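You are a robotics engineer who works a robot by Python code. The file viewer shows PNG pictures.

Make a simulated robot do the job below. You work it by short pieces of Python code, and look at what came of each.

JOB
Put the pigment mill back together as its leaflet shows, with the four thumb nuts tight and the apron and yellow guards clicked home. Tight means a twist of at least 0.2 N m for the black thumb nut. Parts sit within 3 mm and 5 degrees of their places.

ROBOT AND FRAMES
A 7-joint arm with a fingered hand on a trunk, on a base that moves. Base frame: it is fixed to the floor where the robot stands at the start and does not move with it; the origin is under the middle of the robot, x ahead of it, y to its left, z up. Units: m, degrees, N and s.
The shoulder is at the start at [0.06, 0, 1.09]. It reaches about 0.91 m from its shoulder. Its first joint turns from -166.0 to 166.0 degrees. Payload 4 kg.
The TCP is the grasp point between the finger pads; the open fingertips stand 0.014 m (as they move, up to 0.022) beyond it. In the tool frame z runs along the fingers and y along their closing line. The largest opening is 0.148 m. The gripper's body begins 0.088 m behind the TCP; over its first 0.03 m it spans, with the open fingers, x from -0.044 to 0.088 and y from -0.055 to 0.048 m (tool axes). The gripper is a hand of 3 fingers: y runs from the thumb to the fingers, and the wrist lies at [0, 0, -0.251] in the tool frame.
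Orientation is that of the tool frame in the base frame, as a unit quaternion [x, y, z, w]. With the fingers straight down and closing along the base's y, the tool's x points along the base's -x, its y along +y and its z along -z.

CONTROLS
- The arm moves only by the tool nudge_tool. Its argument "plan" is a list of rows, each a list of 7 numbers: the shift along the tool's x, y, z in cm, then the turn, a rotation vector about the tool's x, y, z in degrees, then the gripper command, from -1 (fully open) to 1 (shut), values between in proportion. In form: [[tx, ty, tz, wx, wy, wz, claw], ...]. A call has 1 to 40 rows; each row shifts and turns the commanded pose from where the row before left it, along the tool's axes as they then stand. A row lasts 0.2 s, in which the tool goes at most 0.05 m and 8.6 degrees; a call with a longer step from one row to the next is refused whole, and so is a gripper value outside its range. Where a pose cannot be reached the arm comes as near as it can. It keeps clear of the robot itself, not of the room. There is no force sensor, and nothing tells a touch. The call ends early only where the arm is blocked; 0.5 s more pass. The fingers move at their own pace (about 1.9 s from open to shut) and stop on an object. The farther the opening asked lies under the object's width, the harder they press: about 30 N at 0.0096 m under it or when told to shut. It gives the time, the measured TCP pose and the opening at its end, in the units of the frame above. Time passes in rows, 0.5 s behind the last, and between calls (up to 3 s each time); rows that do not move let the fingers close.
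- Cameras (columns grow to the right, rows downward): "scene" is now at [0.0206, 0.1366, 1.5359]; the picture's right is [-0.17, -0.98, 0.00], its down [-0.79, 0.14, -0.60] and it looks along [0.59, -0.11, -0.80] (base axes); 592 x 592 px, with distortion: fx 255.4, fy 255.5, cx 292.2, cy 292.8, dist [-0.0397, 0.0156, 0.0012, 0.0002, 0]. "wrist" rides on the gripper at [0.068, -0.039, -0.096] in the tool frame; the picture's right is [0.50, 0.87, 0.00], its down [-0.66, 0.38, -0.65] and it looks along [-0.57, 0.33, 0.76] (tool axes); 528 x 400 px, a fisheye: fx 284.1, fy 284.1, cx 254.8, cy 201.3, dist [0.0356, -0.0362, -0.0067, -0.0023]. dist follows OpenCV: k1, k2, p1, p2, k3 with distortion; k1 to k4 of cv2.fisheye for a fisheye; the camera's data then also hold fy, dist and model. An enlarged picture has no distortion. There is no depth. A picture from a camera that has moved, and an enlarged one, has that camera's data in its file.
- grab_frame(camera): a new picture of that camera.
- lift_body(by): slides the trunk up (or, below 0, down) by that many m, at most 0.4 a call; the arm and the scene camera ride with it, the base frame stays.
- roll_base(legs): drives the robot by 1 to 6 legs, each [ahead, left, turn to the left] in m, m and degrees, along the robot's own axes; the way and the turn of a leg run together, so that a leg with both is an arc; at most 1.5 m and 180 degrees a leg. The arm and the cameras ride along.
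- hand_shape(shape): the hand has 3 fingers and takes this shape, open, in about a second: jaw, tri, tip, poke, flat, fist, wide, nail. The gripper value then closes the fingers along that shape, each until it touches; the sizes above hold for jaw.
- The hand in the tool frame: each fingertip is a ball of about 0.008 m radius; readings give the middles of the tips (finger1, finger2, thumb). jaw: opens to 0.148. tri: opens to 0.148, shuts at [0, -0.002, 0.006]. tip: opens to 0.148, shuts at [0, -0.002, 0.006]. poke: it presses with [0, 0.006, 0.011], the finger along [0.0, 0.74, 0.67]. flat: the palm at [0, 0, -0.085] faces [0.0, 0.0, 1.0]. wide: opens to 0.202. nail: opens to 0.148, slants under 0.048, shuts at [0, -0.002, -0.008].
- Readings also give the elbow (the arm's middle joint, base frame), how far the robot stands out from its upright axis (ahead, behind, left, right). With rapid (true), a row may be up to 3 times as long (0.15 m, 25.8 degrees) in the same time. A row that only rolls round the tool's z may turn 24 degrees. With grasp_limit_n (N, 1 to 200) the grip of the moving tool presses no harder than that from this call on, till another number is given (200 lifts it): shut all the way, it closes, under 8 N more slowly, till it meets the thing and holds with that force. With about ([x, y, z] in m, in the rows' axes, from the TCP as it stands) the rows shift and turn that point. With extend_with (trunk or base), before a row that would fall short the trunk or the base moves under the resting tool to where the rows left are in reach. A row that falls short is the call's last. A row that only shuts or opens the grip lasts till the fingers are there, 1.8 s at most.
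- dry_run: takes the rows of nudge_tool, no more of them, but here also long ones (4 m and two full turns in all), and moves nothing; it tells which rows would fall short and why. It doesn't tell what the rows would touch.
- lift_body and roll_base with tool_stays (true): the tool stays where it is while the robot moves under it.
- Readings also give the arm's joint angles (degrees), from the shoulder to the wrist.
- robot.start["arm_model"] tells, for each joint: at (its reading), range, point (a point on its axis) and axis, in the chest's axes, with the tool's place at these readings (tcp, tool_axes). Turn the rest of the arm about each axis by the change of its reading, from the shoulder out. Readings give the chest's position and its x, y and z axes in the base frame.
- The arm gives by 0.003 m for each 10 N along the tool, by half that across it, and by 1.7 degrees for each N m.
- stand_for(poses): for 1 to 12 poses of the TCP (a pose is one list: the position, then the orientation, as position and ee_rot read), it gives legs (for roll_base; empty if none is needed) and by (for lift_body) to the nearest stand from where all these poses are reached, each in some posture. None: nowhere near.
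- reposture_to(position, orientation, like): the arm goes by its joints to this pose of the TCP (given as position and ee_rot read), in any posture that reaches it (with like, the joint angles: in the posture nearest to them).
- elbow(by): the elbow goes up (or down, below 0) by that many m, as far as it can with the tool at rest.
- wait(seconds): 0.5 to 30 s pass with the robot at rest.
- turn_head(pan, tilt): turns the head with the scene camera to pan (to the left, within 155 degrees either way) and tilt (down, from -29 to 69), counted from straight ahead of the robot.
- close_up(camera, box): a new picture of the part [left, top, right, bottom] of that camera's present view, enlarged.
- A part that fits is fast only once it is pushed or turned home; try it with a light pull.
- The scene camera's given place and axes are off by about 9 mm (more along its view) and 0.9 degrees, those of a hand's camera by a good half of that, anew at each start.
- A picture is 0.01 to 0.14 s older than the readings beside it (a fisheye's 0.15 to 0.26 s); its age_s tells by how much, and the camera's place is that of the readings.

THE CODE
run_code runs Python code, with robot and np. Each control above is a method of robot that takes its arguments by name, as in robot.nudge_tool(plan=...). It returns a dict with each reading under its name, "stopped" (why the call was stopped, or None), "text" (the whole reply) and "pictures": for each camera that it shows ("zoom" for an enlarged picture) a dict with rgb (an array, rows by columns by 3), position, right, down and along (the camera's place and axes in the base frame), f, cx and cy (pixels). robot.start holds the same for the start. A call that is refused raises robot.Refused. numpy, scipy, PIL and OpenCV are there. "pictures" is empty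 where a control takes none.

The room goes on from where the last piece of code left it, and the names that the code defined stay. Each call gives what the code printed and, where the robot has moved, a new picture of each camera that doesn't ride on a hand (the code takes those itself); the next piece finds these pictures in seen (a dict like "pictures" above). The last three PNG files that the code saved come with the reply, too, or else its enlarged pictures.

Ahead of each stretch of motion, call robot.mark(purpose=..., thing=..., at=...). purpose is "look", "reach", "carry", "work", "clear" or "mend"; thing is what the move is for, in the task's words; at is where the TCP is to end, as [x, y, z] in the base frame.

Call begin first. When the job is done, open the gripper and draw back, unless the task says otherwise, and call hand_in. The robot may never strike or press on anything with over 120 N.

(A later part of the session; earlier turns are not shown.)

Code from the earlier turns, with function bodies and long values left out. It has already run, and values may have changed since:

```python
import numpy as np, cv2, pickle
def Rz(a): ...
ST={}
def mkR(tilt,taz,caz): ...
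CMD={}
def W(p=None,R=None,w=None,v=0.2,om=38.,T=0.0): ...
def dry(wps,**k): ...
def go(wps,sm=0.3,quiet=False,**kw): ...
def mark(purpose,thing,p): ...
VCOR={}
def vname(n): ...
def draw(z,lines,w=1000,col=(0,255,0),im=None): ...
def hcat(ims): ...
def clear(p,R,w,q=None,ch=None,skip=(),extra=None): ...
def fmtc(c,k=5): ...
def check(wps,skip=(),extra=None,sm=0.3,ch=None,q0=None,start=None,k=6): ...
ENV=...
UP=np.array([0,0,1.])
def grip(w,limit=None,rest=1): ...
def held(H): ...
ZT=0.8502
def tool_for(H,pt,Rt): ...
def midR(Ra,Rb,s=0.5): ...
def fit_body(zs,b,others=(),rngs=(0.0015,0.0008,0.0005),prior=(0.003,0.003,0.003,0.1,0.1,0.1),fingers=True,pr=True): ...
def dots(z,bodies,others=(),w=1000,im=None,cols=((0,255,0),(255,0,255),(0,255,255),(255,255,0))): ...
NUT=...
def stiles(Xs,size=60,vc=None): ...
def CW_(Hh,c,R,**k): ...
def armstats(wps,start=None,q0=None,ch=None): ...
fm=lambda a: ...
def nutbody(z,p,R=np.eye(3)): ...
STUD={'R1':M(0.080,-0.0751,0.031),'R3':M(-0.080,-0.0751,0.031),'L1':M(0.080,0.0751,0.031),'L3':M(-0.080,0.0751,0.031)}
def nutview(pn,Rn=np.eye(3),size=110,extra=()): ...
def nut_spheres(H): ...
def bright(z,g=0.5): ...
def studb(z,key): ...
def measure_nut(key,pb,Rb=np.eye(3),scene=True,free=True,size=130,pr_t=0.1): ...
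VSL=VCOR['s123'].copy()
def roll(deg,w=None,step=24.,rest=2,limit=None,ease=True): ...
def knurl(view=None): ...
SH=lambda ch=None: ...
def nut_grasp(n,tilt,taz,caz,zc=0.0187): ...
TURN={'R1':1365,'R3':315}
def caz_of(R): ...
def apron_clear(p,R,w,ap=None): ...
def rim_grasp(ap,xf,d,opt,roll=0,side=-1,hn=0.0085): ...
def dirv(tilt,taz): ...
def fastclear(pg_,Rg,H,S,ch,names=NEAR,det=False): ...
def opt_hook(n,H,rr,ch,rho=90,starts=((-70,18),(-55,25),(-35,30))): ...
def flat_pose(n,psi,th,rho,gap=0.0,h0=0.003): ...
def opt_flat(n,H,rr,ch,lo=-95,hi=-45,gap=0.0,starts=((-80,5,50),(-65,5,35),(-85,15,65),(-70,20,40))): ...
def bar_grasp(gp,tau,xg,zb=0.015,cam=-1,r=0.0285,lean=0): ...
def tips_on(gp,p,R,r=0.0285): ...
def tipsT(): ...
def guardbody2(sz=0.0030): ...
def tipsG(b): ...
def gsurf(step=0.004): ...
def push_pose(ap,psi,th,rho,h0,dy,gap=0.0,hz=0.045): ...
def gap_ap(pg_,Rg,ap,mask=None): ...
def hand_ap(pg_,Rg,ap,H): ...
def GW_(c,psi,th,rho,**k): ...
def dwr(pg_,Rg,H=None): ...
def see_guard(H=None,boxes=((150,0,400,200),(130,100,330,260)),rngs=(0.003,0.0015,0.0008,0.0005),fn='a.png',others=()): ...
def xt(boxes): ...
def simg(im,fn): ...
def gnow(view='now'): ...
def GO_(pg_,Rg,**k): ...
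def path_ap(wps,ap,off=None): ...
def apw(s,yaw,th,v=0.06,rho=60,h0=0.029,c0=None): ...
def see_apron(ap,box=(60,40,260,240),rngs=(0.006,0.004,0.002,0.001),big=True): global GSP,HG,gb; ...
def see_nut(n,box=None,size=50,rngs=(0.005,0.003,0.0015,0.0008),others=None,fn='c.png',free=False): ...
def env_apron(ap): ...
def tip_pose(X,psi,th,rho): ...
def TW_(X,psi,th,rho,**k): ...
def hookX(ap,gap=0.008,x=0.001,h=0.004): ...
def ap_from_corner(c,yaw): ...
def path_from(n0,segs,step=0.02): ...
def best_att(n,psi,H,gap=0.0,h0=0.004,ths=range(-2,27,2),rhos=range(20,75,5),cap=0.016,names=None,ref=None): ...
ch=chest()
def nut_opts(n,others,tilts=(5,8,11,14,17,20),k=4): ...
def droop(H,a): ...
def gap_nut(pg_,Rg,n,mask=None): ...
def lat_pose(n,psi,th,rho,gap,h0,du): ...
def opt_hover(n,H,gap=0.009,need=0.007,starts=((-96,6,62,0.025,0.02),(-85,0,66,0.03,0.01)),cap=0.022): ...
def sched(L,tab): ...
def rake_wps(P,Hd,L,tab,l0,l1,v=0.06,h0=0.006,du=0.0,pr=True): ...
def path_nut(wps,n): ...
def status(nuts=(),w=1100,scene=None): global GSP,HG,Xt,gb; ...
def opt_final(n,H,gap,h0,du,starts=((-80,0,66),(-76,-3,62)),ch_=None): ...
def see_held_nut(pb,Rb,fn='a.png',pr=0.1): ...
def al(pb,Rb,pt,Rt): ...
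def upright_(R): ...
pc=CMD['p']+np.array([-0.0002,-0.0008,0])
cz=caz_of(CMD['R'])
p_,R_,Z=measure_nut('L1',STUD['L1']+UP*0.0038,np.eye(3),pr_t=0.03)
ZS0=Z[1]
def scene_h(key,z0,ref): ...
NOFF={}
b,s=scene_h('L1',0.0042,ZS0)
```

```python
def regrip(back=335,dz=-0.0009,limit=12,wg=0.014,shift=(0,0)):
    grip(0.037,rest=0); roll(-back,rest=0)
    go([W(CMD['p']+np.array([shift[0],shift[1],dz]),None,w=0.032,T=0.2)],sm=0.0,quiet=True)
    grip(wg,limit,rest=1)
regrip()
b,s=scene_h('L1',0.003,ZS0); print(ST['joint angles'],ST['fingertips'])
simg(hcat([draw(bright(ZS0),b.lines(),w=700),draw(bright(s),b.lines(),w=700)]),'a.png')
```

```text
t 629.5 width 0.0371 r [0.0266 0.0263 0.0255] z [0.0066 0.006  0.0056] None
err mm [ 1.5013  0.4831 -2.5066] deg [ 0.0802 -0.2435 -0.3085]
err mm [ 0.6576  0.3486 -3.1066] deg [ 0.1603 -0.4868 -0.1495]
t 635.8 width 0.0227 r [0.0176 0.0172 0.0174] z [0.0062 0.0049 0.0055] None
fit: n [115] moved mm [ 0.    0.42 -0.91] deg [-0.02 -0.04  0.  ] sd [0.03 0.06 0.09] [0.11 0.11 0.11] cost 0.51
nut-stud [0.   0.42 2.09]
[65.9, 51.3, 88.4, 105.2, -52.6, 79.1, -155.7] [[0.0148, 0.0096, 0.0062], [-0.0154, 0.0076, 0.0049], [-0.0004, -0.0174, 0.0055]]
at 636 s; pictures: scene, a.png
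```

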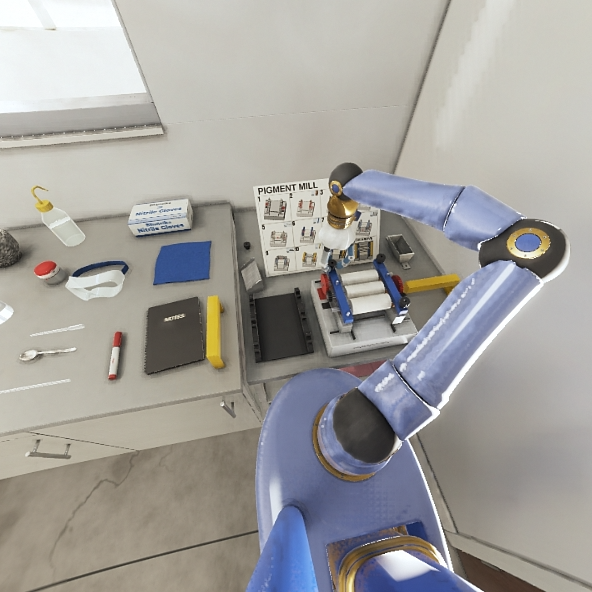

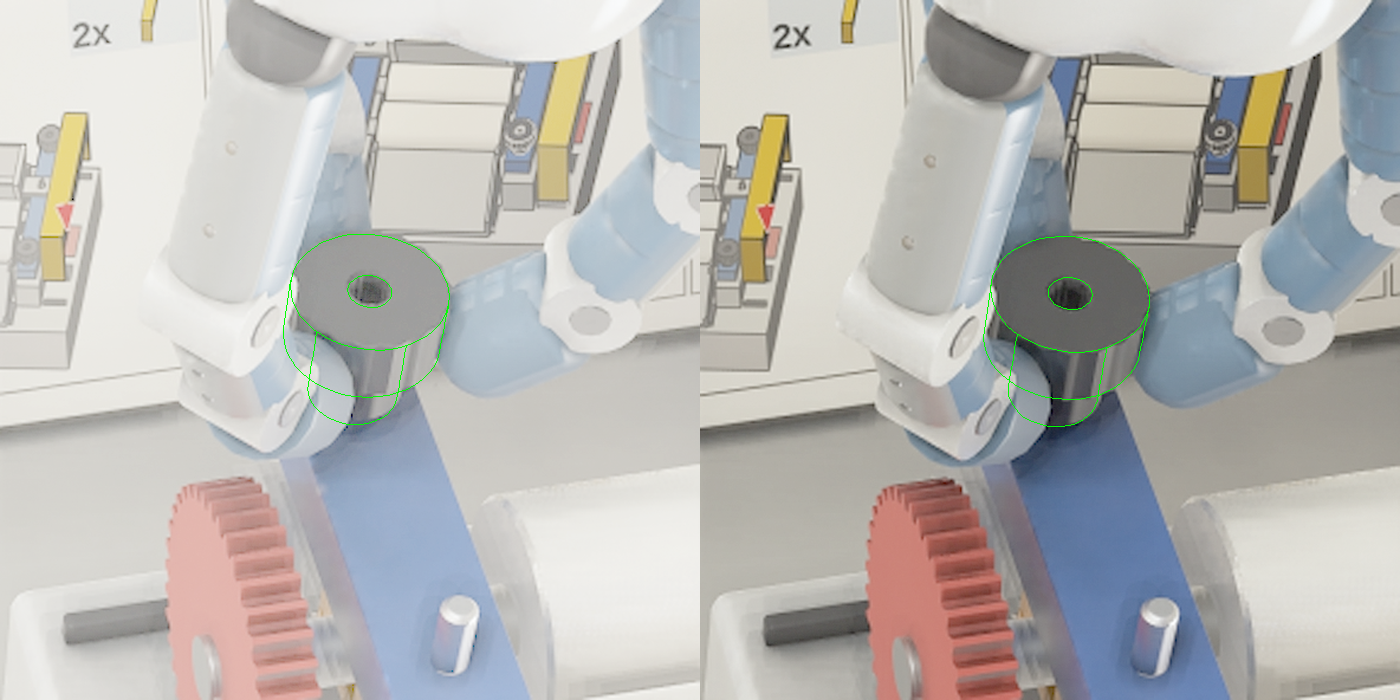

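```python
for k in range(2):
    roll(335); TURN['L1']+=335
    regrip()
    b,s=scene_h('L1',0.0012-0.0009*k,ZS0); print(TURN,ST['fingertips'])
simg(draw(bright(s),b.lines(),w=700),'a.png')
```

```text
err mm [ 0.3453  0.8203 -3.6066] deg [ 0.1928 -0.1238 -0.1389]
t 640.9 width 0.0369 r [0.0262 0.0259 0.0255] z [0.0057 0.006  0.0067] None
err mm [ 1.4249  1.1109 -1.9066] deg [0.2434 0.0801 0.0095]
err mm [-0.2028  1.1359 -1.7066] deg [ 0.1626  0.1614 -0.4036]
t 646.5 width 0.0226 r [0.0199 0.0175 0.0165] z [0.006  0.0046 0.0055] None
fit: n [121] moved mm [0.   0.47 0.01] deg [-0.03 -0.02 -0.  ] sd [0.03 0.06 0.09] [0.11 0.11 0.11] cost 0.52
nut-stud [0.   0.47 1.21]
{'R1': 1475, 'R3': 1611, 'L1': 670} [[0.017, 0.0103, 0.006], [-0.0153, 0.0085, 0.0046], [0.0001, -0.0165, 0.0055]]
err mm [ 0.2855  0.5264 -3.6066] deg [ 0.3514 -0.0894 -0.5427]
t 651.3 width 0.038 r [0.026  0.0244 0.0265] z [0.0052 0.0059 0.0058] None
err mm [ 0.7008  1.5644 -0.9066] deg [ 0.3242 -0.0012 -0.1495]
err mm [ 1.3868  1.4248 -2.8066] deg [ 0.1621 -0.0006 -0.3085]
t 656.8 width 0.0216 r [0.018  0.0175 0.0171] z [0.0046 0.0057 0.005 ] None
fit: n [114] moved mm [ 0.    0.36 -0.03] deg [ 0.   -0.02 -0.  ] sd [0.03 0.06 0.09] [0.11 0.11 0.11] cost 0.54
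nut-stud [0.   0.36 0.27]
{'R1': 1475, 'R3': 1611, 'L1': 1005} [[0.0154, 0.0093, 0.0046], [-0.0151, 0.0088, 0.0057], [-0.0009, -0.0171, 0.005]]
at 657 s; pictures: scene, a.png
```

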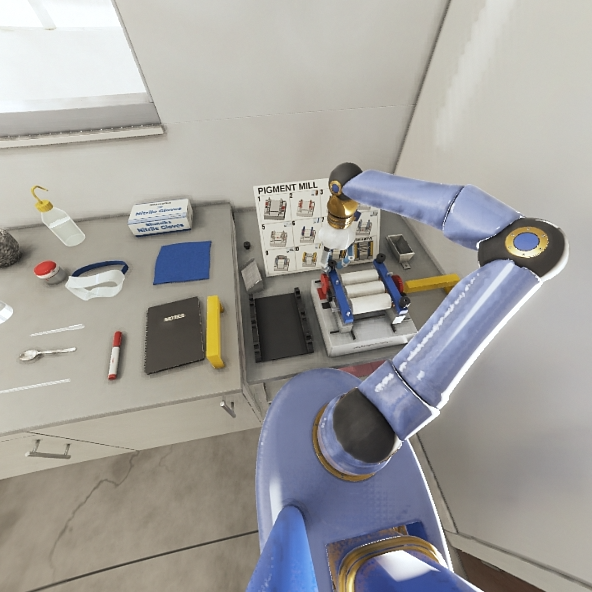

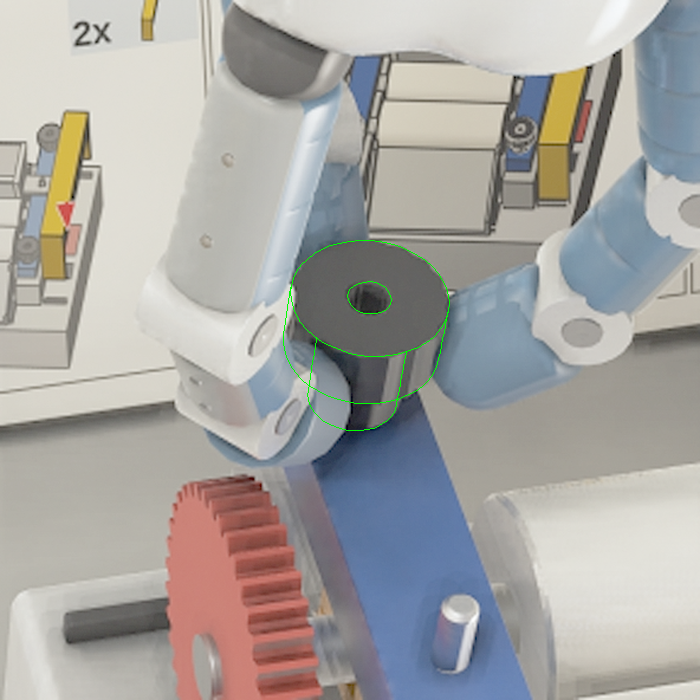

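```python
cf0=stiles([STUD['L3']+0.003*UP],40,VSL)[0]
roll(310); TURN['L1']+=310
grip(0.039,rest=1)
cf1=stiles([STUD['L3']+0.003*UP],40,VSL)[0]
b,s=scene_h('L1',-0.0006,ZS0)
simg(hcat([draw(bright(cf0),studb(cf0,'L3').lines(),w=600),draw(bright(cf1),studb(cf1,'L3').lines(),w=600),draw(bright(s),b.lines(),w=600)]),'a.png')
print(ST['joint angles'],caz_of(CMD['R']))
```

```text
err mm [ 0.0149  1.704  -3.5066] deg [-0.068   0.1472 -0.0709]
t 661.6 width 0.0387 r [0.028  0.0283 0.0273] z [0.0058 0.0064 0.0068] None
fit: n [120] moved mm [ 0.    0.53 -0.1 ] deg [-0.05 -0.01  0.  ] sd [0.03 0.06 0.09] [0.11 0.11 0.11] cost 0.55
nut-stud [ 0.    0.53 -0.7 ]
[28.8, 18.5, 24.4, 105.0, -8.8, 58.5, 118.3] 1.079342589857918
at 662 s; pictures: scene, a.png
```

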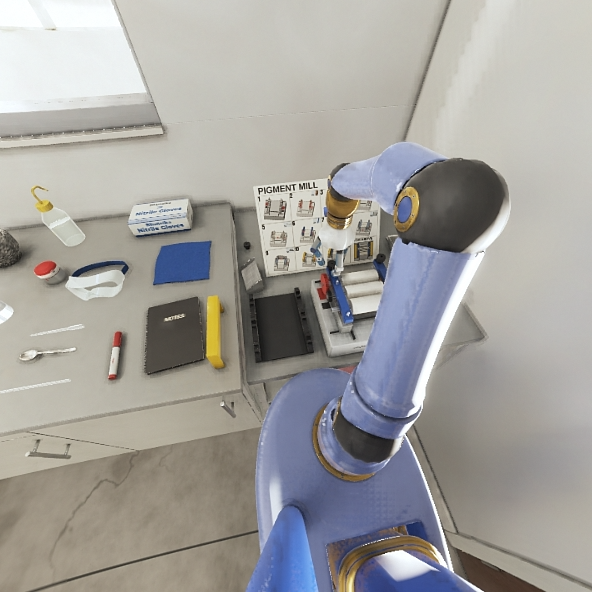

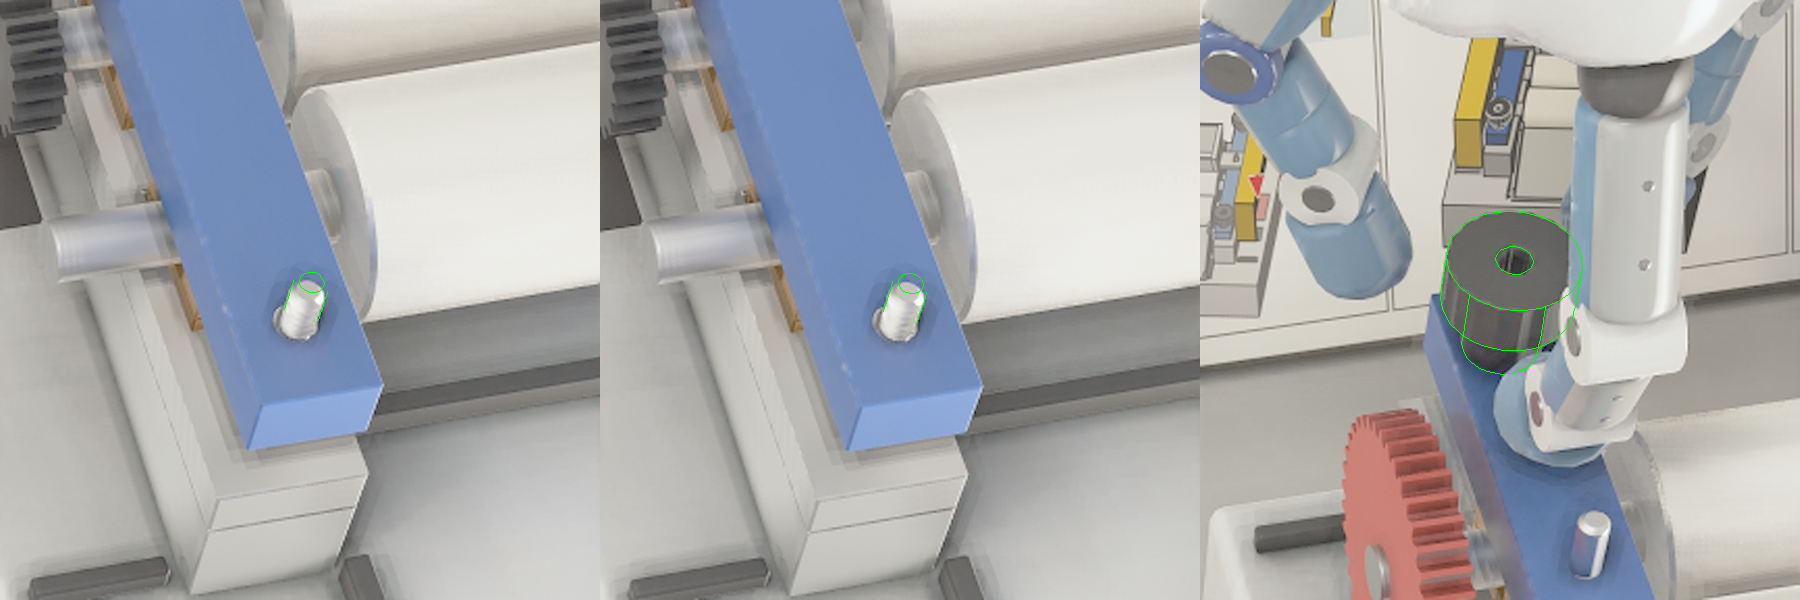

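```python
ENV['nutL1']=dict(ENV['nutR1'],c=STUD['L1']+UP*0.0125)
Ts=stiles([np.r_[NUT['1'][:2],0.865]],size=40)
nb=fit_body([bright(Ts[0])],nutbody(Ts[0],NUT['1']),rngs=(0.004,0.002,0.001,0.0006),prior=(0.01,0.01,0.0002,0.002,0.002,0.002),fingers=False); print(nb.p)
simg(dots(bright(Ts[0]),[nb],w=600),'a.png')
NUT['1']=np.r_[nb.p[:2],ZT]; ENV['nut1']['c']=np.r_[nb.p[:2],0.8627]
for tilt,taz,caz in ((15,10,90),(16,5,90),(16,15,90),(17,0,90),(16,5,100),(16,5,80),(16,15,100)):
    p,R=nut_grasp(NUT['1'],tilt,taz,caz,zc=0.017)
    print(tilt,taz,caz,np.linalg.norm(p-0.251*R[:,2]-SH(ch)).round(4),fmtc(clear(p,R,0.038,skip=('nut1',)),4))
```

```text
fit: n [148] moved mm [4.89 0.03 0.02] deg [-0.01 -0.04 -0.  ] sd [0.24 0.06 0.2 ] [0.11 0.11 0.11] cost 0.44
[1.0449 0.135  0.8502]
15 10 90 0.6601 table 3(th), counter 11(th), leaflet 13(wrist), leaffoot 19(f2)
16 5 90 0.6566 table 2(th), counter 9(th), leaflet 17(wrist), leaffoot 20(f2)
16 15 90 0.6555 table 3(th), leaflet 8(wrist), counter 12(th), leaffoot 18(f2)
17 0 90 0.6539 table 2(th), counter 8(th), leaffoot 21(f2), leaflet 22(wrist)
16 5 100 0.6566 table 2(th), counter 9(f1), leaflet 17(wrist), leaffoot 22(f2)
16 5 80 0.6566 counter 2(th), table 3(th), leaflet 17(wrist), leaffoot 19(f2)
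16 15 100 0.6555 table 2(th), leaflet 8(wrist), counter 11(f1), leaffoot 20(f2)
at 662 s; pictures: a.png
```

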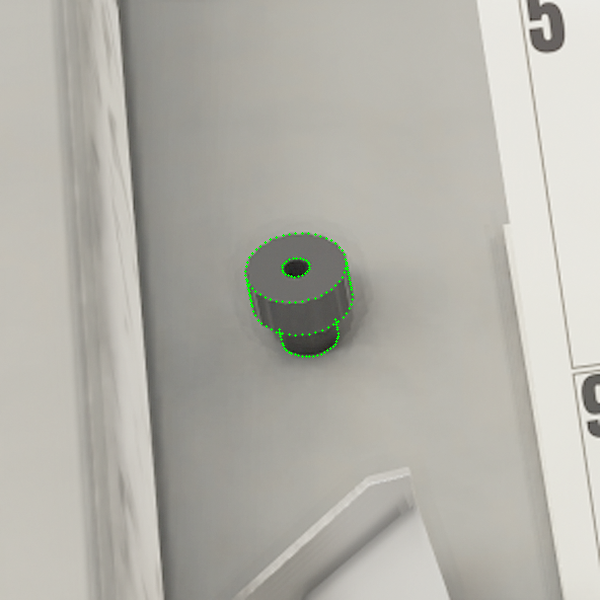

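```python
for tilt,taz,caz in ((17.5,5,95),(17.5,5,100),(17.5,0,100),(17.5,0,105),(17.5,8,102)):
    p,R=nut_grasp(NUT['1'],tilt,taz,caz,zc=0.017)
    a=np.radians([30,150,-90]); hs=(p+np.c_[0.0205*np.cos(a),0.0205*np.sin(a),0*a+0.0056]@R.T)[:,2]-ZT
    print(tilt,taz,caz,np.linalg.norm(p-0.251*R[:,2]-SH(ch)).round(4),(hs*1000).round(1),fmtc(clear(p,R,0.037,skip=('nut1',)),4))
pg,Rg=nut_grasp(NUT['1'],17.5,6,98,zc=0.017)
OFF=np.array([0.003,0,-0.0005])
p0,R0=CMD['p'].copy(),CMD['R'].copy()
pa=pg-OFF+np.array([-0.008,0.003,0.04])
wps=[W(p0+UP*0.035,R0,v=0.15),W(np.array([0.85,0.08,1.05]),midR(R0,Rg,0.55),v=0.25,om=60),W(np.array([0.965,0.168,0.99]),Rg,w=0.038,v=0.25,om=60),W(pa,Rg,v=0.14),W(T=0.5)]
print(fm(armstats(wps))); print(check(wps,k=7,skip=('nutL1','studL1'))); print(dry(wps+[W(pg-OFF,Rg)]))
```

```text
17.5 5 95 0.6503 [22.3 17.  11.7] table 2(th), counter 13(f1), leaflet 17(wrist), leaffoot 21(f2)
17.5 5 100 0.6503 [22.3 17.8 11.7] table 2(th), counter 10(f1), leaflet 17(wrist), leaffoot 22(f2)
17.5 0 100 0.6519 [22.3 18.6 11.7] table 2(th), counter 9(f1), leaflet 22(wrist), leaffoot 23(f2)
17.5 0 105 0.6519 [22.2 19.4 11.8] table 2(th), counter 6(f1), leaflet 22(wrist), leaffoot 24(f2)
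17.5 8 102 0.6496 [22.3 17.6 11.7] table 2(th), counter 9(f1), leaflet 14(wrist), leaffoot 22(f2)
{'n': 18.0, 'err': 0.0, 'elv': -0.103, 'elz': 1.191, 'q2': 16.29, 'q4': 104.836, 'rate': 10.244, 'travel': 275.062, 'qend': array([ -3.,  68.,  39.,  42., -44.,  62.,  54.]), 'el': array([ 0.66, -0.01,  1.19])}
18 rows; ik err 0.0 mm q end [ -3.  68.  39.  42. -44.  62.  54.] | capL 11(f2@0), leaflet 13(f2@12), pinL 15(f2@0), rol_rear2 17(f2@0), rol_rear0 20(f2@0), counter 23(f1@16), nut1 27(f2@16)
[ -3.4074  67.7628  38.5547  42.4573 -43.817   61.9409  53.6972]
19 rows: every row is in reach
fingertips at the last pose, as now bent (base frame): [[1.012, 0.362, 0.873], [1.004, 0.315, 0.866], [0.97, 0.347, 0.859]]
None
at 662 s; pictures: scene
```

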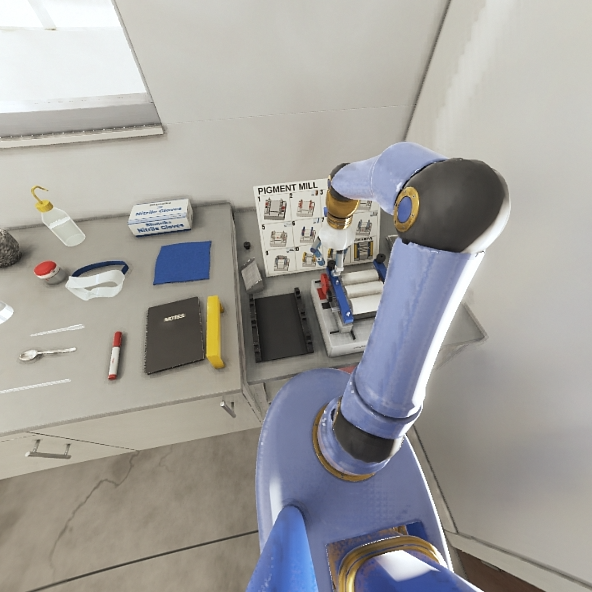

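```python
mark('reach','thumb nut',pg)
go(wps,rapid=True)
z=nutview(NUT['1'],size=150)
nb=fit_body([bright(z)],nutbody(z,NUT['1']-OFF),rngs=(0.004,0.002,0.001,0.0005),prior=(0.005,0.005,0.001,0.003,0.003,0.003)); print(nb.p)
simg(dots(bright(z),[nb],w=700),'a.png')
```

```text
err mm [ 1.6677  0.1911 -0.8484] deg [ 0.471  -0.1835 -0.1909]
t 665.3 stopped None p [1.0339 0.138  0.9123] z [ 0.3022  0.0383 -0.9525] y [ 0.8844 -0.384   0.2652] w 0.0386 jaw
  q [-3.7, 67.7, 37.7, 42.3, -42.7, 61.4, 53.6] elbow [ 0.6646 -0.005   1.1905] tips [[0.0228, 0.0139, 0.0051], [-0.0228, 0.0139, 0.0055], [-0.0004, -0.0273, 0.0068]]
exact-cmd mm [ 1.01  0.15 -0.41] deg [ 0.44 -0.08 -0.35]
fit: n [131] moved mm [ 0.41 -1.62 -1.08] deg [-0.01 -0.02 -0.  ] sd [0.13 0.17 0.32] [0.15 0.15 0.17] cost 0.58
[1.0423 0.1334 0.8496]
at 665 s; pictures: scene, a.png
```

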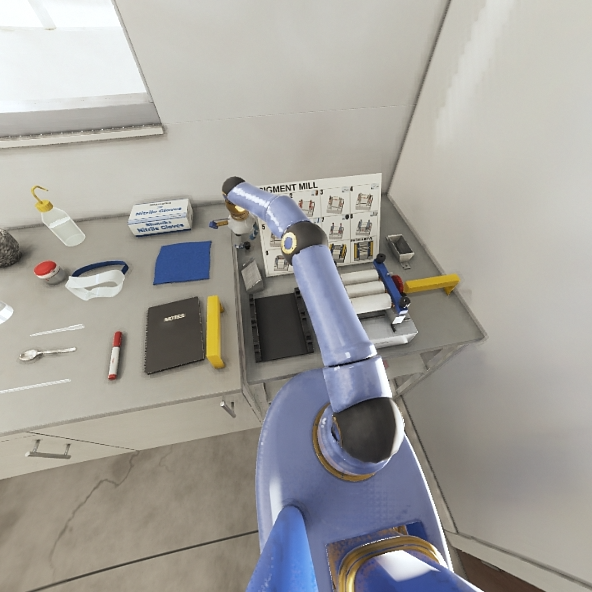

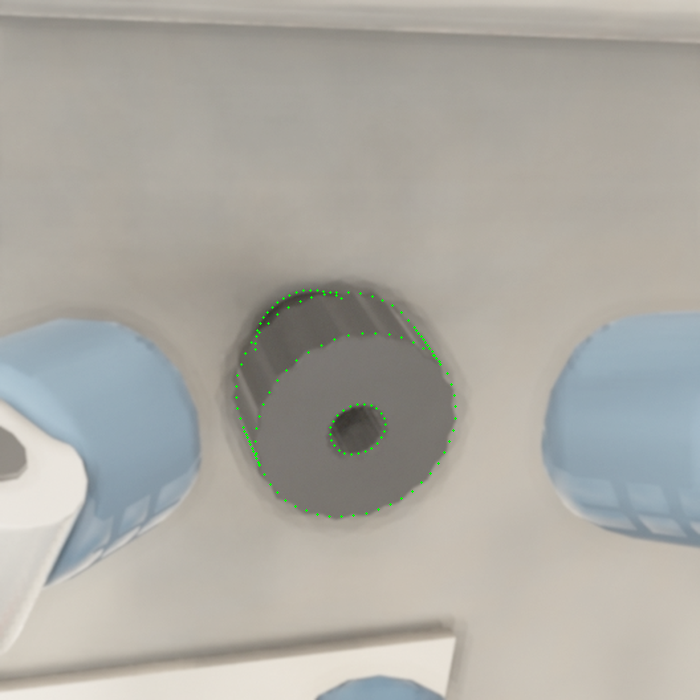

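```python
nc=np.array([1.0423,0.1339,0.8503])
pg,Rg=nut_grasp(nc,17.5,6,98,zc=0.0168)
go([W(pg+UP*0.014+np.array([-0.001,0,0]),Rg,v=0.09),W(pg,Rg,v=0.05),W(T=0.3)])
z=nutview(nc,size=130)
nb=fit_body([bright(z)],nutbody(z,nc),rngs=(0.003,0.0015,0.0008,0.0005),prior=(0.003,0.003,0.002,0.003,0.003,0.003)); print(nb.p, (nb.p+UP*0.0168-CMD['p'])@CMD['R'])
print(((CMD['p']+tipsT()@CMD['R'].T-nb.p)*1000).round(1))
simg(dots(bright(z),[nb],w=700),'a.png')
```

```text
err mm [ 1.7166  1.7869 -0.1484] deg [ 0.4174 -0.0837 -0.1975]
t 666.6 stopped None p [1.0423 0.1355 0.8724] z [ 0.3006  0.0373 -0.953 ] y [ 0.8848 -0.3839  0.264 ] w 0.0386 jaw
  q [-4.6, 72.6, 36.4, 38.7, -42.8, 59.2, 52.3] elbow [ 0.6742 -0.0004  1.1634] tips [[0.0228, 0.0139, 0.0051], [-0.0228, 0.0139, 0.0055], [-0.0004, -0.0273, 0.0068]]
exact-cmd mm [ 2.46  1.19 -0.43] deg [ 0.38 -0.09 -0.21]
fit: n [138] moved mm [-0.08 -1.32 -1.19] deg [-0.04 -0.01 -0.  ] sd [0.1  0.16 0.21] [0.15 0.15 0.17] cost 0.52
[1.0422 0.1326 0.8491] [-0.0014  0.0001  0.0068]
[[ 20.3  17.1  25.5]
 [  4.3 -25.   18.7]
 [-23.9  11.3   9.6]]
at 667 s; pictures: scene, a.png
```

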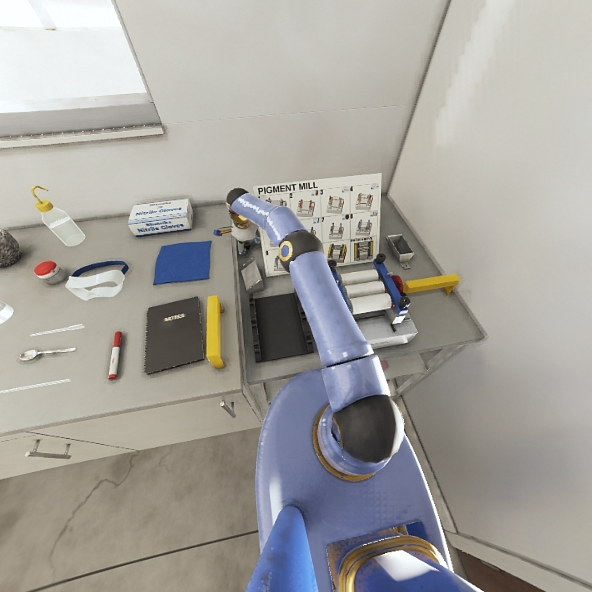

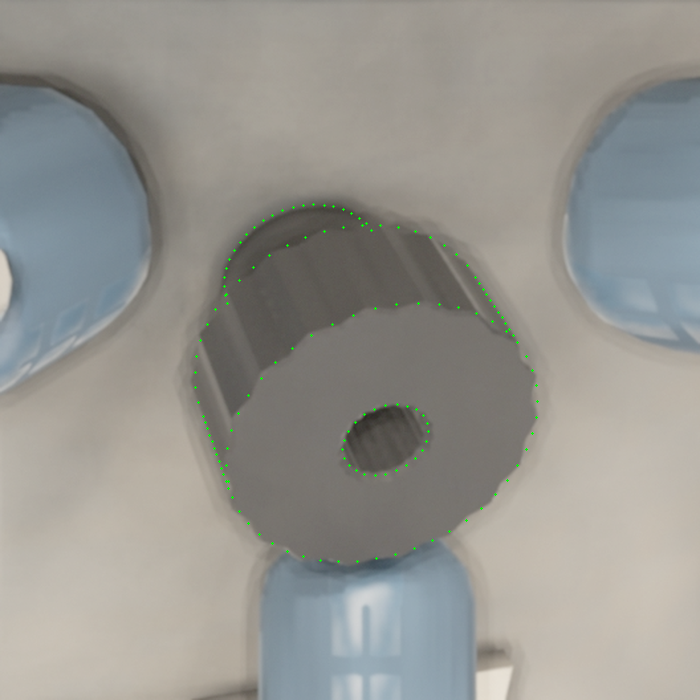

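```python
go([W(CMD['p']+np.array([0,-0.001,-0.0007]),None,w=0.031,T=0.2)],sm=0.0,quiet=True)
grip(0.014,12,rest=2)
HN,nb=see_held_nut(nb.p+UP*0.001,np.eye(3))
```

```text
err mm [ 0.4177  1.4184 -0.5484] deg [ 0.4174 -0.0837 -0.1975]
t 668.0 width 0.0295 r [0.0176 0.0171 0.0196] z [0.0037 0.0043 0.0035] None
exact-cmd mm [ 2.23  1.38 -0.64] deg [ 0.4  -0.12 -0.3 ]
fit: n [93] moved mm [-0.52  1.95  1.03] deg [ 0.36 -4.7  -0.01] sd [0.21 0.22 0.26] [0.28 0.45 0.17] cost 0.58
fit: n [92] moved mm [-0.07  0.09  0.15] deg [-0.05  0.04 -0.  ] sd [0.2  0.22 0.26] [0.27 0.43 0.17] cost 0.53
nut [1.0416 0.1346 0.8513] [ 0.31 -4.66 -0.02] in tool [-0.8 -5.3 20. ] axis [ 0.107  0.195 -0.975] ball heights [20.4 16.3 13.4]
at 668 s; pictures: scene, a.png
```

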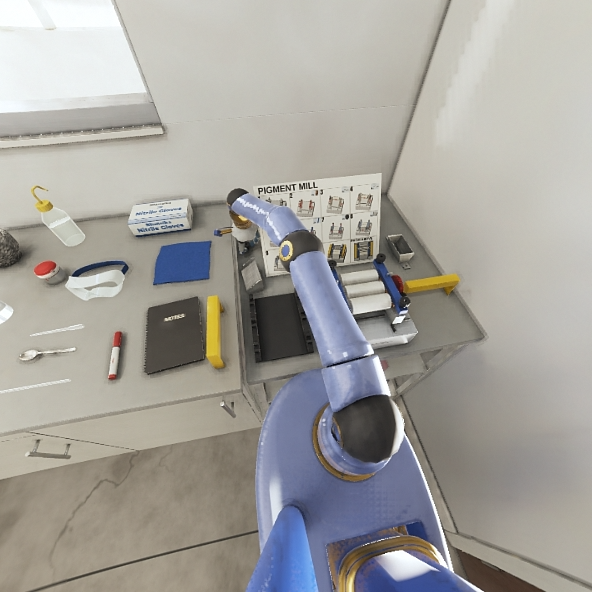

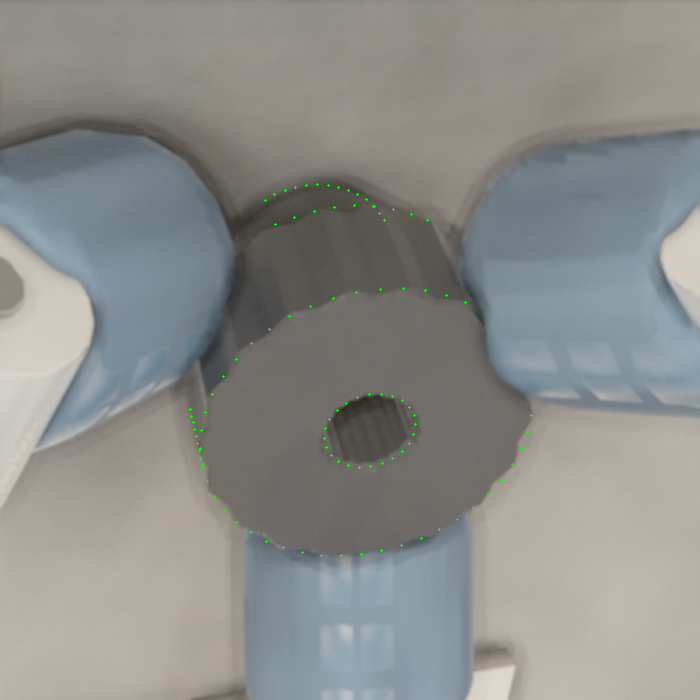

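```python
ENV.pop('nut1'); NSP=nut_spheres(HN)
p0,R0=CMD['p'].copy(),CMD['R'].copy(); Rn0=nb.R
ph=STUD['L3']+UP*0.024; yaw=200
wps=[W(p0+np.array([-0.006,0.002,0.035]),R0,v=0.1),W(np.array([0.965,0.168,0.985]),Rz(5)@R0,v=0.2),CW_(HN,(0.82,0.10,1.03),Rz(yaw*0.33),v=0.25,om=75),CW_(HN,(0.70,0.0,1.05),Rz(yaw*0.66),v=0.25,om=75),CW_(HN,ph+np.array([0.015,0.025,0.025]),Rz(yaw*0.95),v=0.25,om=75),CW_(HN,ph,Rz(yaw),v=0.12),W(T=0.5)]
print(fm(armstats(wps))); print(check(wps,k=7,extra=NSP,skip=('table',))); print(dry(wps))
```

```text
{'n': 23.0, 'err': 0.0, 'elv': -0.334, 'elz': 1.165, 'q2': 39.164, 'q4': 126.07, 'rate': 15.732, 'travel': 571.487, 'qend': array([  77.,   65.,  113.,  126.,  -50.,  103., -123.]), 'el': array([ 0.44, -0.33,  1.25])}
23 rows; ik err 0.0 mm q end [  77.   65.  113.  126.  -50.  103. -123.] | leaflet 12(palm@2), studL3 12(held@21), counter 16(f1@0), capL 23(held@21), leaffoot 25(f2@0), rol_front0 37(th@21), blkL3 43(held@21)
[  77.4868   64.5432  112.7014  126.0703  -50.3761  102.9766 -122.7864]
23 rows: every row is in reach
fingertips at the last pose, as now bent (base frame): [[0.61, -0.006, 1.03], [0.606, 0.023, 1.026], [0.636, 0.013, 1.023]]
None
at 668 s; pictures: scene
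```

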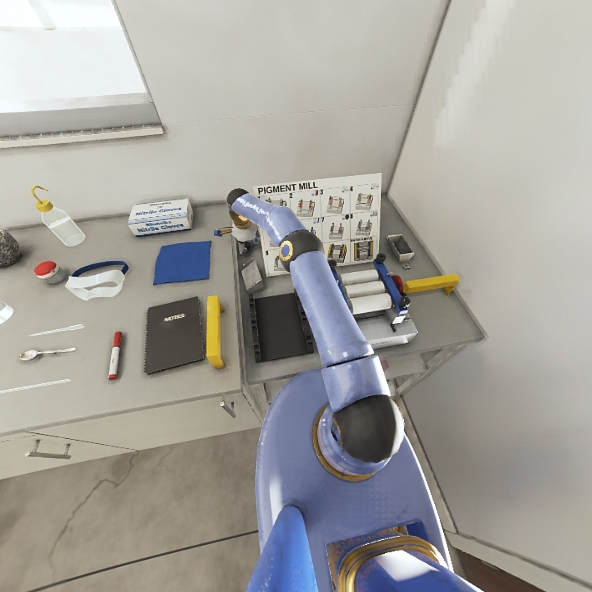

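```python
mark('carry','thumb nut',tool_for(HN,STUD['L3']+UP*0.004,Rz(yaw))[0])
go(wps,rapid=True)
pb,Rb=held(HN)
p_,R_,Z=measure_nut('L3',pb,Rb)
print(ST["joints allow a turn about the tool's z of"])
```

```text
err mm [ 0.2351  1.0646 -2.9859] deg [ 0.2813 -0.008   0.0444]
t 673.0 stopped None p [ 0.6059 -0.1129  1.0294] z [-0.198  -0.0955 -0.9755] y [-0.9799  0.0435  0.1947] w 0.0295 jaw
  q [78.9, 60.9, 110.8, 126.2, -49.1, 99.4, -125.4] elbow [ 0.4357 -0.3254  1.2635] tips [[0.0151, 0.0091, 0.0037], [-0.0142, 0.0082, 0.0039], [0.0003, -0.0196, 0.0035]]
exact-cmd mm [ 2.23  2.78 -3.6 ] deg [ 0.22  0.02 -0.09]
view w230 n 104 shift mm [ 0.97  0.53 -0.68] deg [ 0. -0.  0.] cost 0.13
view s230 n 88 shift mm [ 0.81 -0.74  0.78] deg [-0.01 -0.01 -0.  ] cost 0.3
fit: n [120, 98] moved mm [-0.6   1.05 -2.54] deg [-2.11  1.59  0.  ] sd [0.07 0.1  0.05] [0.26 0.19 0.17] cost 0.58
nut-stud [-0.6   1.05 21.46] [   1.44   -2.21 -160.03] tool-stud [-0.27  2.   43.89] cmd-stud [-1.23  1.46 44.58] tips [[0.0151, 0.0091, 0.0037], [-0.0142, 0.0082, 0.0039], [0.0003, -0.0196, 0.0035]] j7 -125.4
[350.0, -60.0]
at 673 s; pictures: scene, a.png
```

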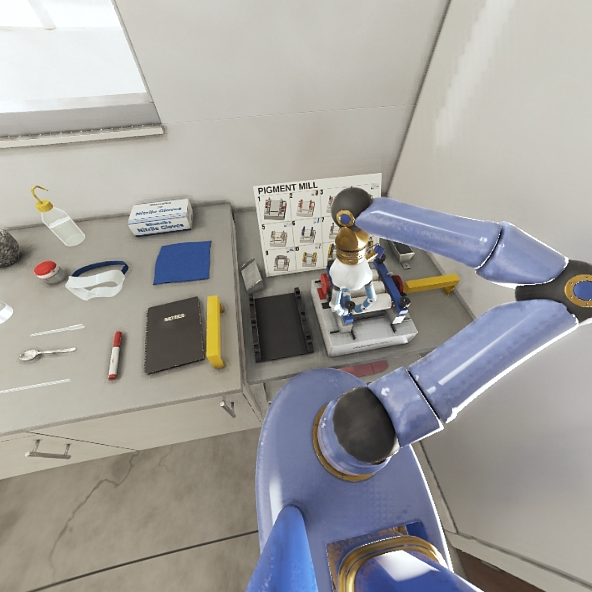

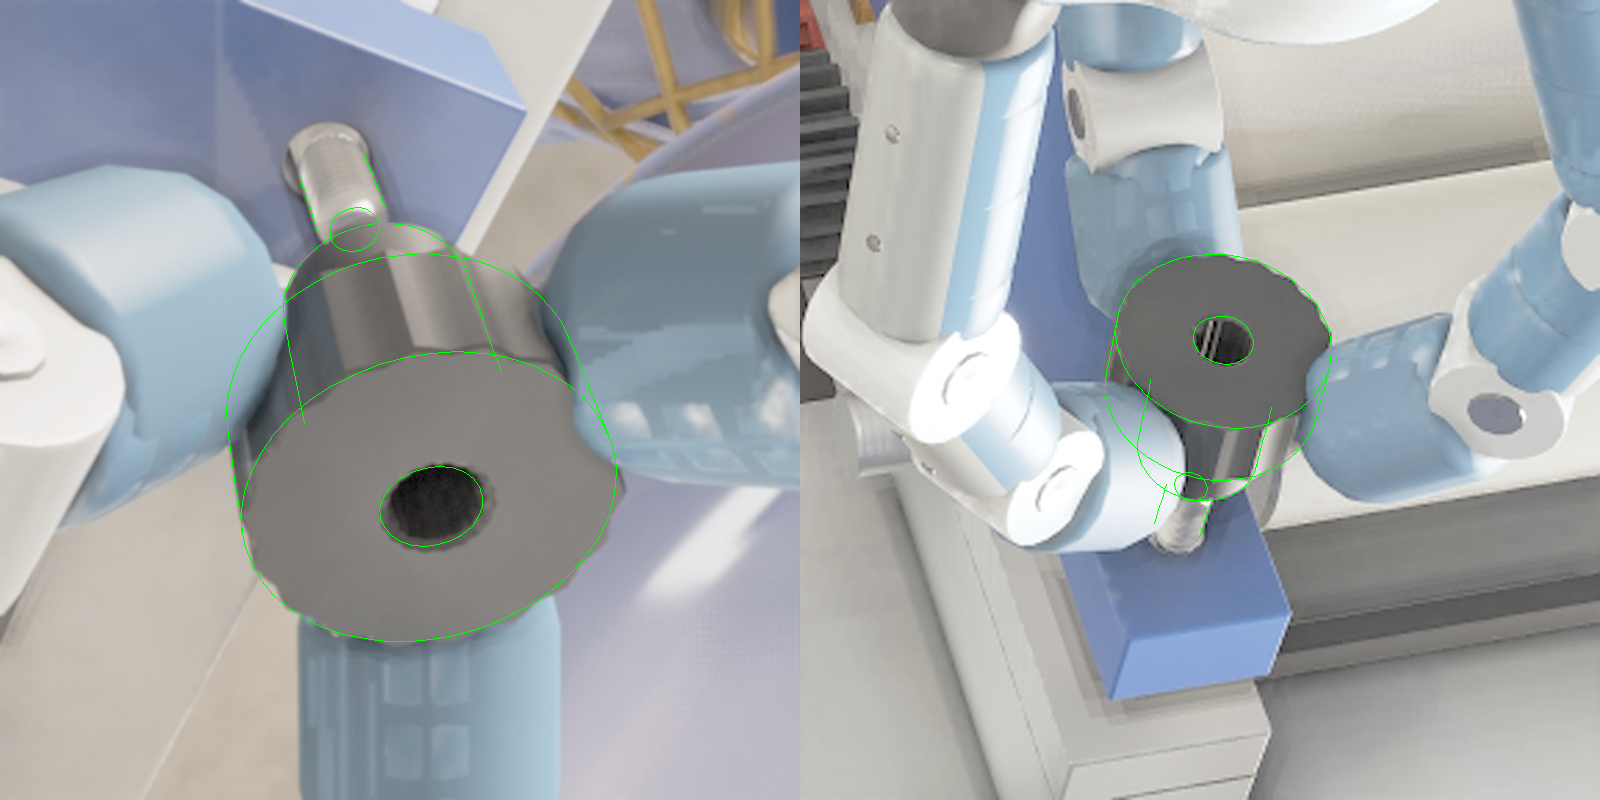

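```python
pb=p_+np.array([-0.00025,-0.0001,0]); Ru=upright_(R_)
pa,Ra=al(pb,R_,STUD['L3']+UP*0.0145,Ru); pz,_=al(pb,R_,STUD['L3']+UP*0.0040,Ru)
go([W(pa,Ra,v=0.025),W(T=0.2),W(pz,Ra,v=0.02),W(T=0.3)],sm=0.0)
p_,R_,Z=measure_nut('L3',STUD['L3']+UP*0.0042,Ru)
```

```text
err mm [ 0.5334  1.3347 -2.4063] deg [ 0.016  -0.0392 -0.1275]
t 674.9 stopped None p [ 0.6064 -0.1144  1.0125] z [-0.1706 -0.0634 -0.9833] y [-0.9849  0.0412  0.1682] w 0.0295 jaw
  q [80.6, 63.3, 110.2, 128.8, -51.6, 96.6, -125.5] elbow [ 0.4274 -0.3352  1.2533] tips [[0.015, 0.0085, 0.0032], [-0.0142, 0.0082, 0.0039], [0.0007, -0.0193, 0.003]]
exact-cmd mm [ 1.37  1.17 -2.18] deg [-0.09 -0.07  0.01]
view w231 n 20 shift mm [ 1.02  0.87 -0.15] deg [ 0. -0.  0.] cost 0.26
view s231 n 44 shift mm [ 0.72 -0.63  0.9 ] deg [-0.01 -0.01 -0.  ] cost 0.41
fit: n [118, 110] moved mm [ 0.01  0.27 -0.24] deg [-0.6  -0.13 -0.  ] sd [0.08 0.09 0.05] [0.23 0.21 0.17] cost 0.57
nut-stud [0.01 0.27 3.96] [   0.61   -0.09 -160.03] tool-stud [-0.    0.53 26.95] cmd-stud [-1.03 -0.34 27.1 ] tips [[0.015, 0.0085, 0.0032], [-0.0142, 0.0082, 0.0039], [0.0007, -0.0193, 0.003]] j7 -125.5
at 675 s; pictures: scene, a.png
```

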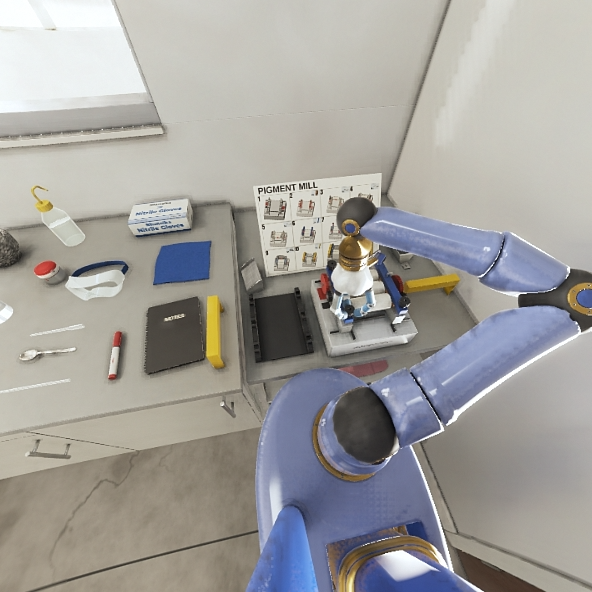

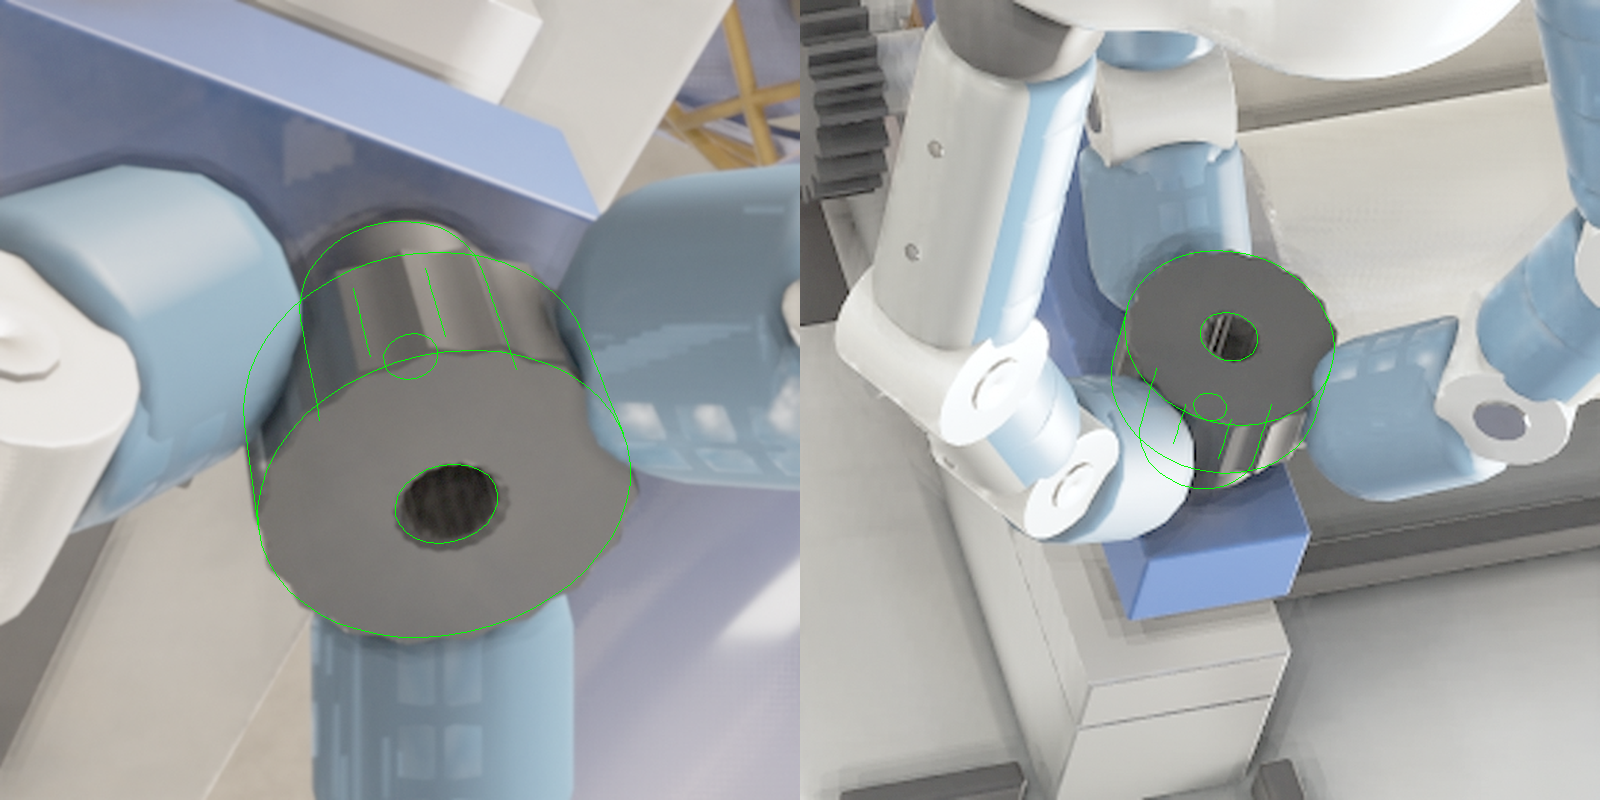

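```python
mark('work','thumb nut (screw down and tighten, front left)',STUD['L3']+UP*0.021)
cz=caz_of(CMD['R']); ZS3=Z[1]
grip(0.037,rest=0)
go([W(STUD['L3']+np.array([-0.0009,-0.0007,0.0270]),mkR(0,0,cz+12),w=0.032,T=0.4)],sm=0.0,quiet=True)
grip(0.014,12,rest=1)
print(ST['joint angles'],ST["joints allow a turn about the tool's z of"],ST['fingertips'])
b,s0=scene_h('L3',0.0038,ZS3)
TURN['L3']=0
if ST["joints allow a turn about the tool's z of"][0]>=345:
    roll(335); TURN['L3']+=335
    regrip()
    b,s=scene_h('L3',0.003,ZS3); print(ST['joint angles'],ST['fingertips'])
    simg(hcat([draw(bright(s0),b.lines(),w=700),draw(bright(s),b.lines(),w=700)]),'a.png')
```

```text
t 676.2 width 0.0376 r [0.0245 0.024  0.0255] z [0.0048 0.0049 0.0054] None
err mm [ 1.5042  1.5765 -1.8066] deg [ 0.0799 -0.0821  0.0594]
t 678.5 width 0.0209 r [0.0191 0.0193 0.017 ] z [0.0066 0.0064 0.0059] None
[86.8, 70.3, 117.8, 135.0, -56.6, 94.0, -135.5] [360.0, -50.0] [[0.017, 0.0087, 0.0066], [-0.0168, 0.0094, 0.0064], [0.0, -0.017, 0.0059]]
fit: n [100] moved mm [-0.    0.11 -2.78] deg [0.01 0.01 0.  ] sd [0.03 0.07 0.12] [0.11 0.11 0.11] cost 0.54
nut-stud [-0.    0.11  1.02]
err mm [ 0.5824  1.56   -1.6066] deg [0.443  0.2574 0.3741]
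t 684.6 width 0.0368 r [0.0268 0.0268 0.0257] z [0.0062 0.006  0.0062] None
err mm [ 0.5357 -0.6756 -0.7066] deg [ 0.2398 -0.2464 -0.2591]
err mm [ 0.9544  1.3823 -2.1066] deg [ 0.0778 -0.2442 -0.4184]
t 690.2 width 0.0223 r [0.0184 0.019  0.0162] z [0.0063 0.0045 0.0041] None
fit: n [95] moved mm [-0.   -0.06 -2.81] deg [-0.01 -0.01  0.  ] sd [0.03 0.07 0.12] [0.11 0.11 0.11] cost 0.58
nut-stud [-0.   -0.06  0.19]
[85.2, 73.4, 118.6, 135.3, -58.1, 96.7, -133.2] [[0.0161, 0.009, 0.0063], [-0.0168, 0.0088, 0.0045], [0.0005, -0.0162, 0.0041]]
at 690 s; pictures: scene, a.png
```

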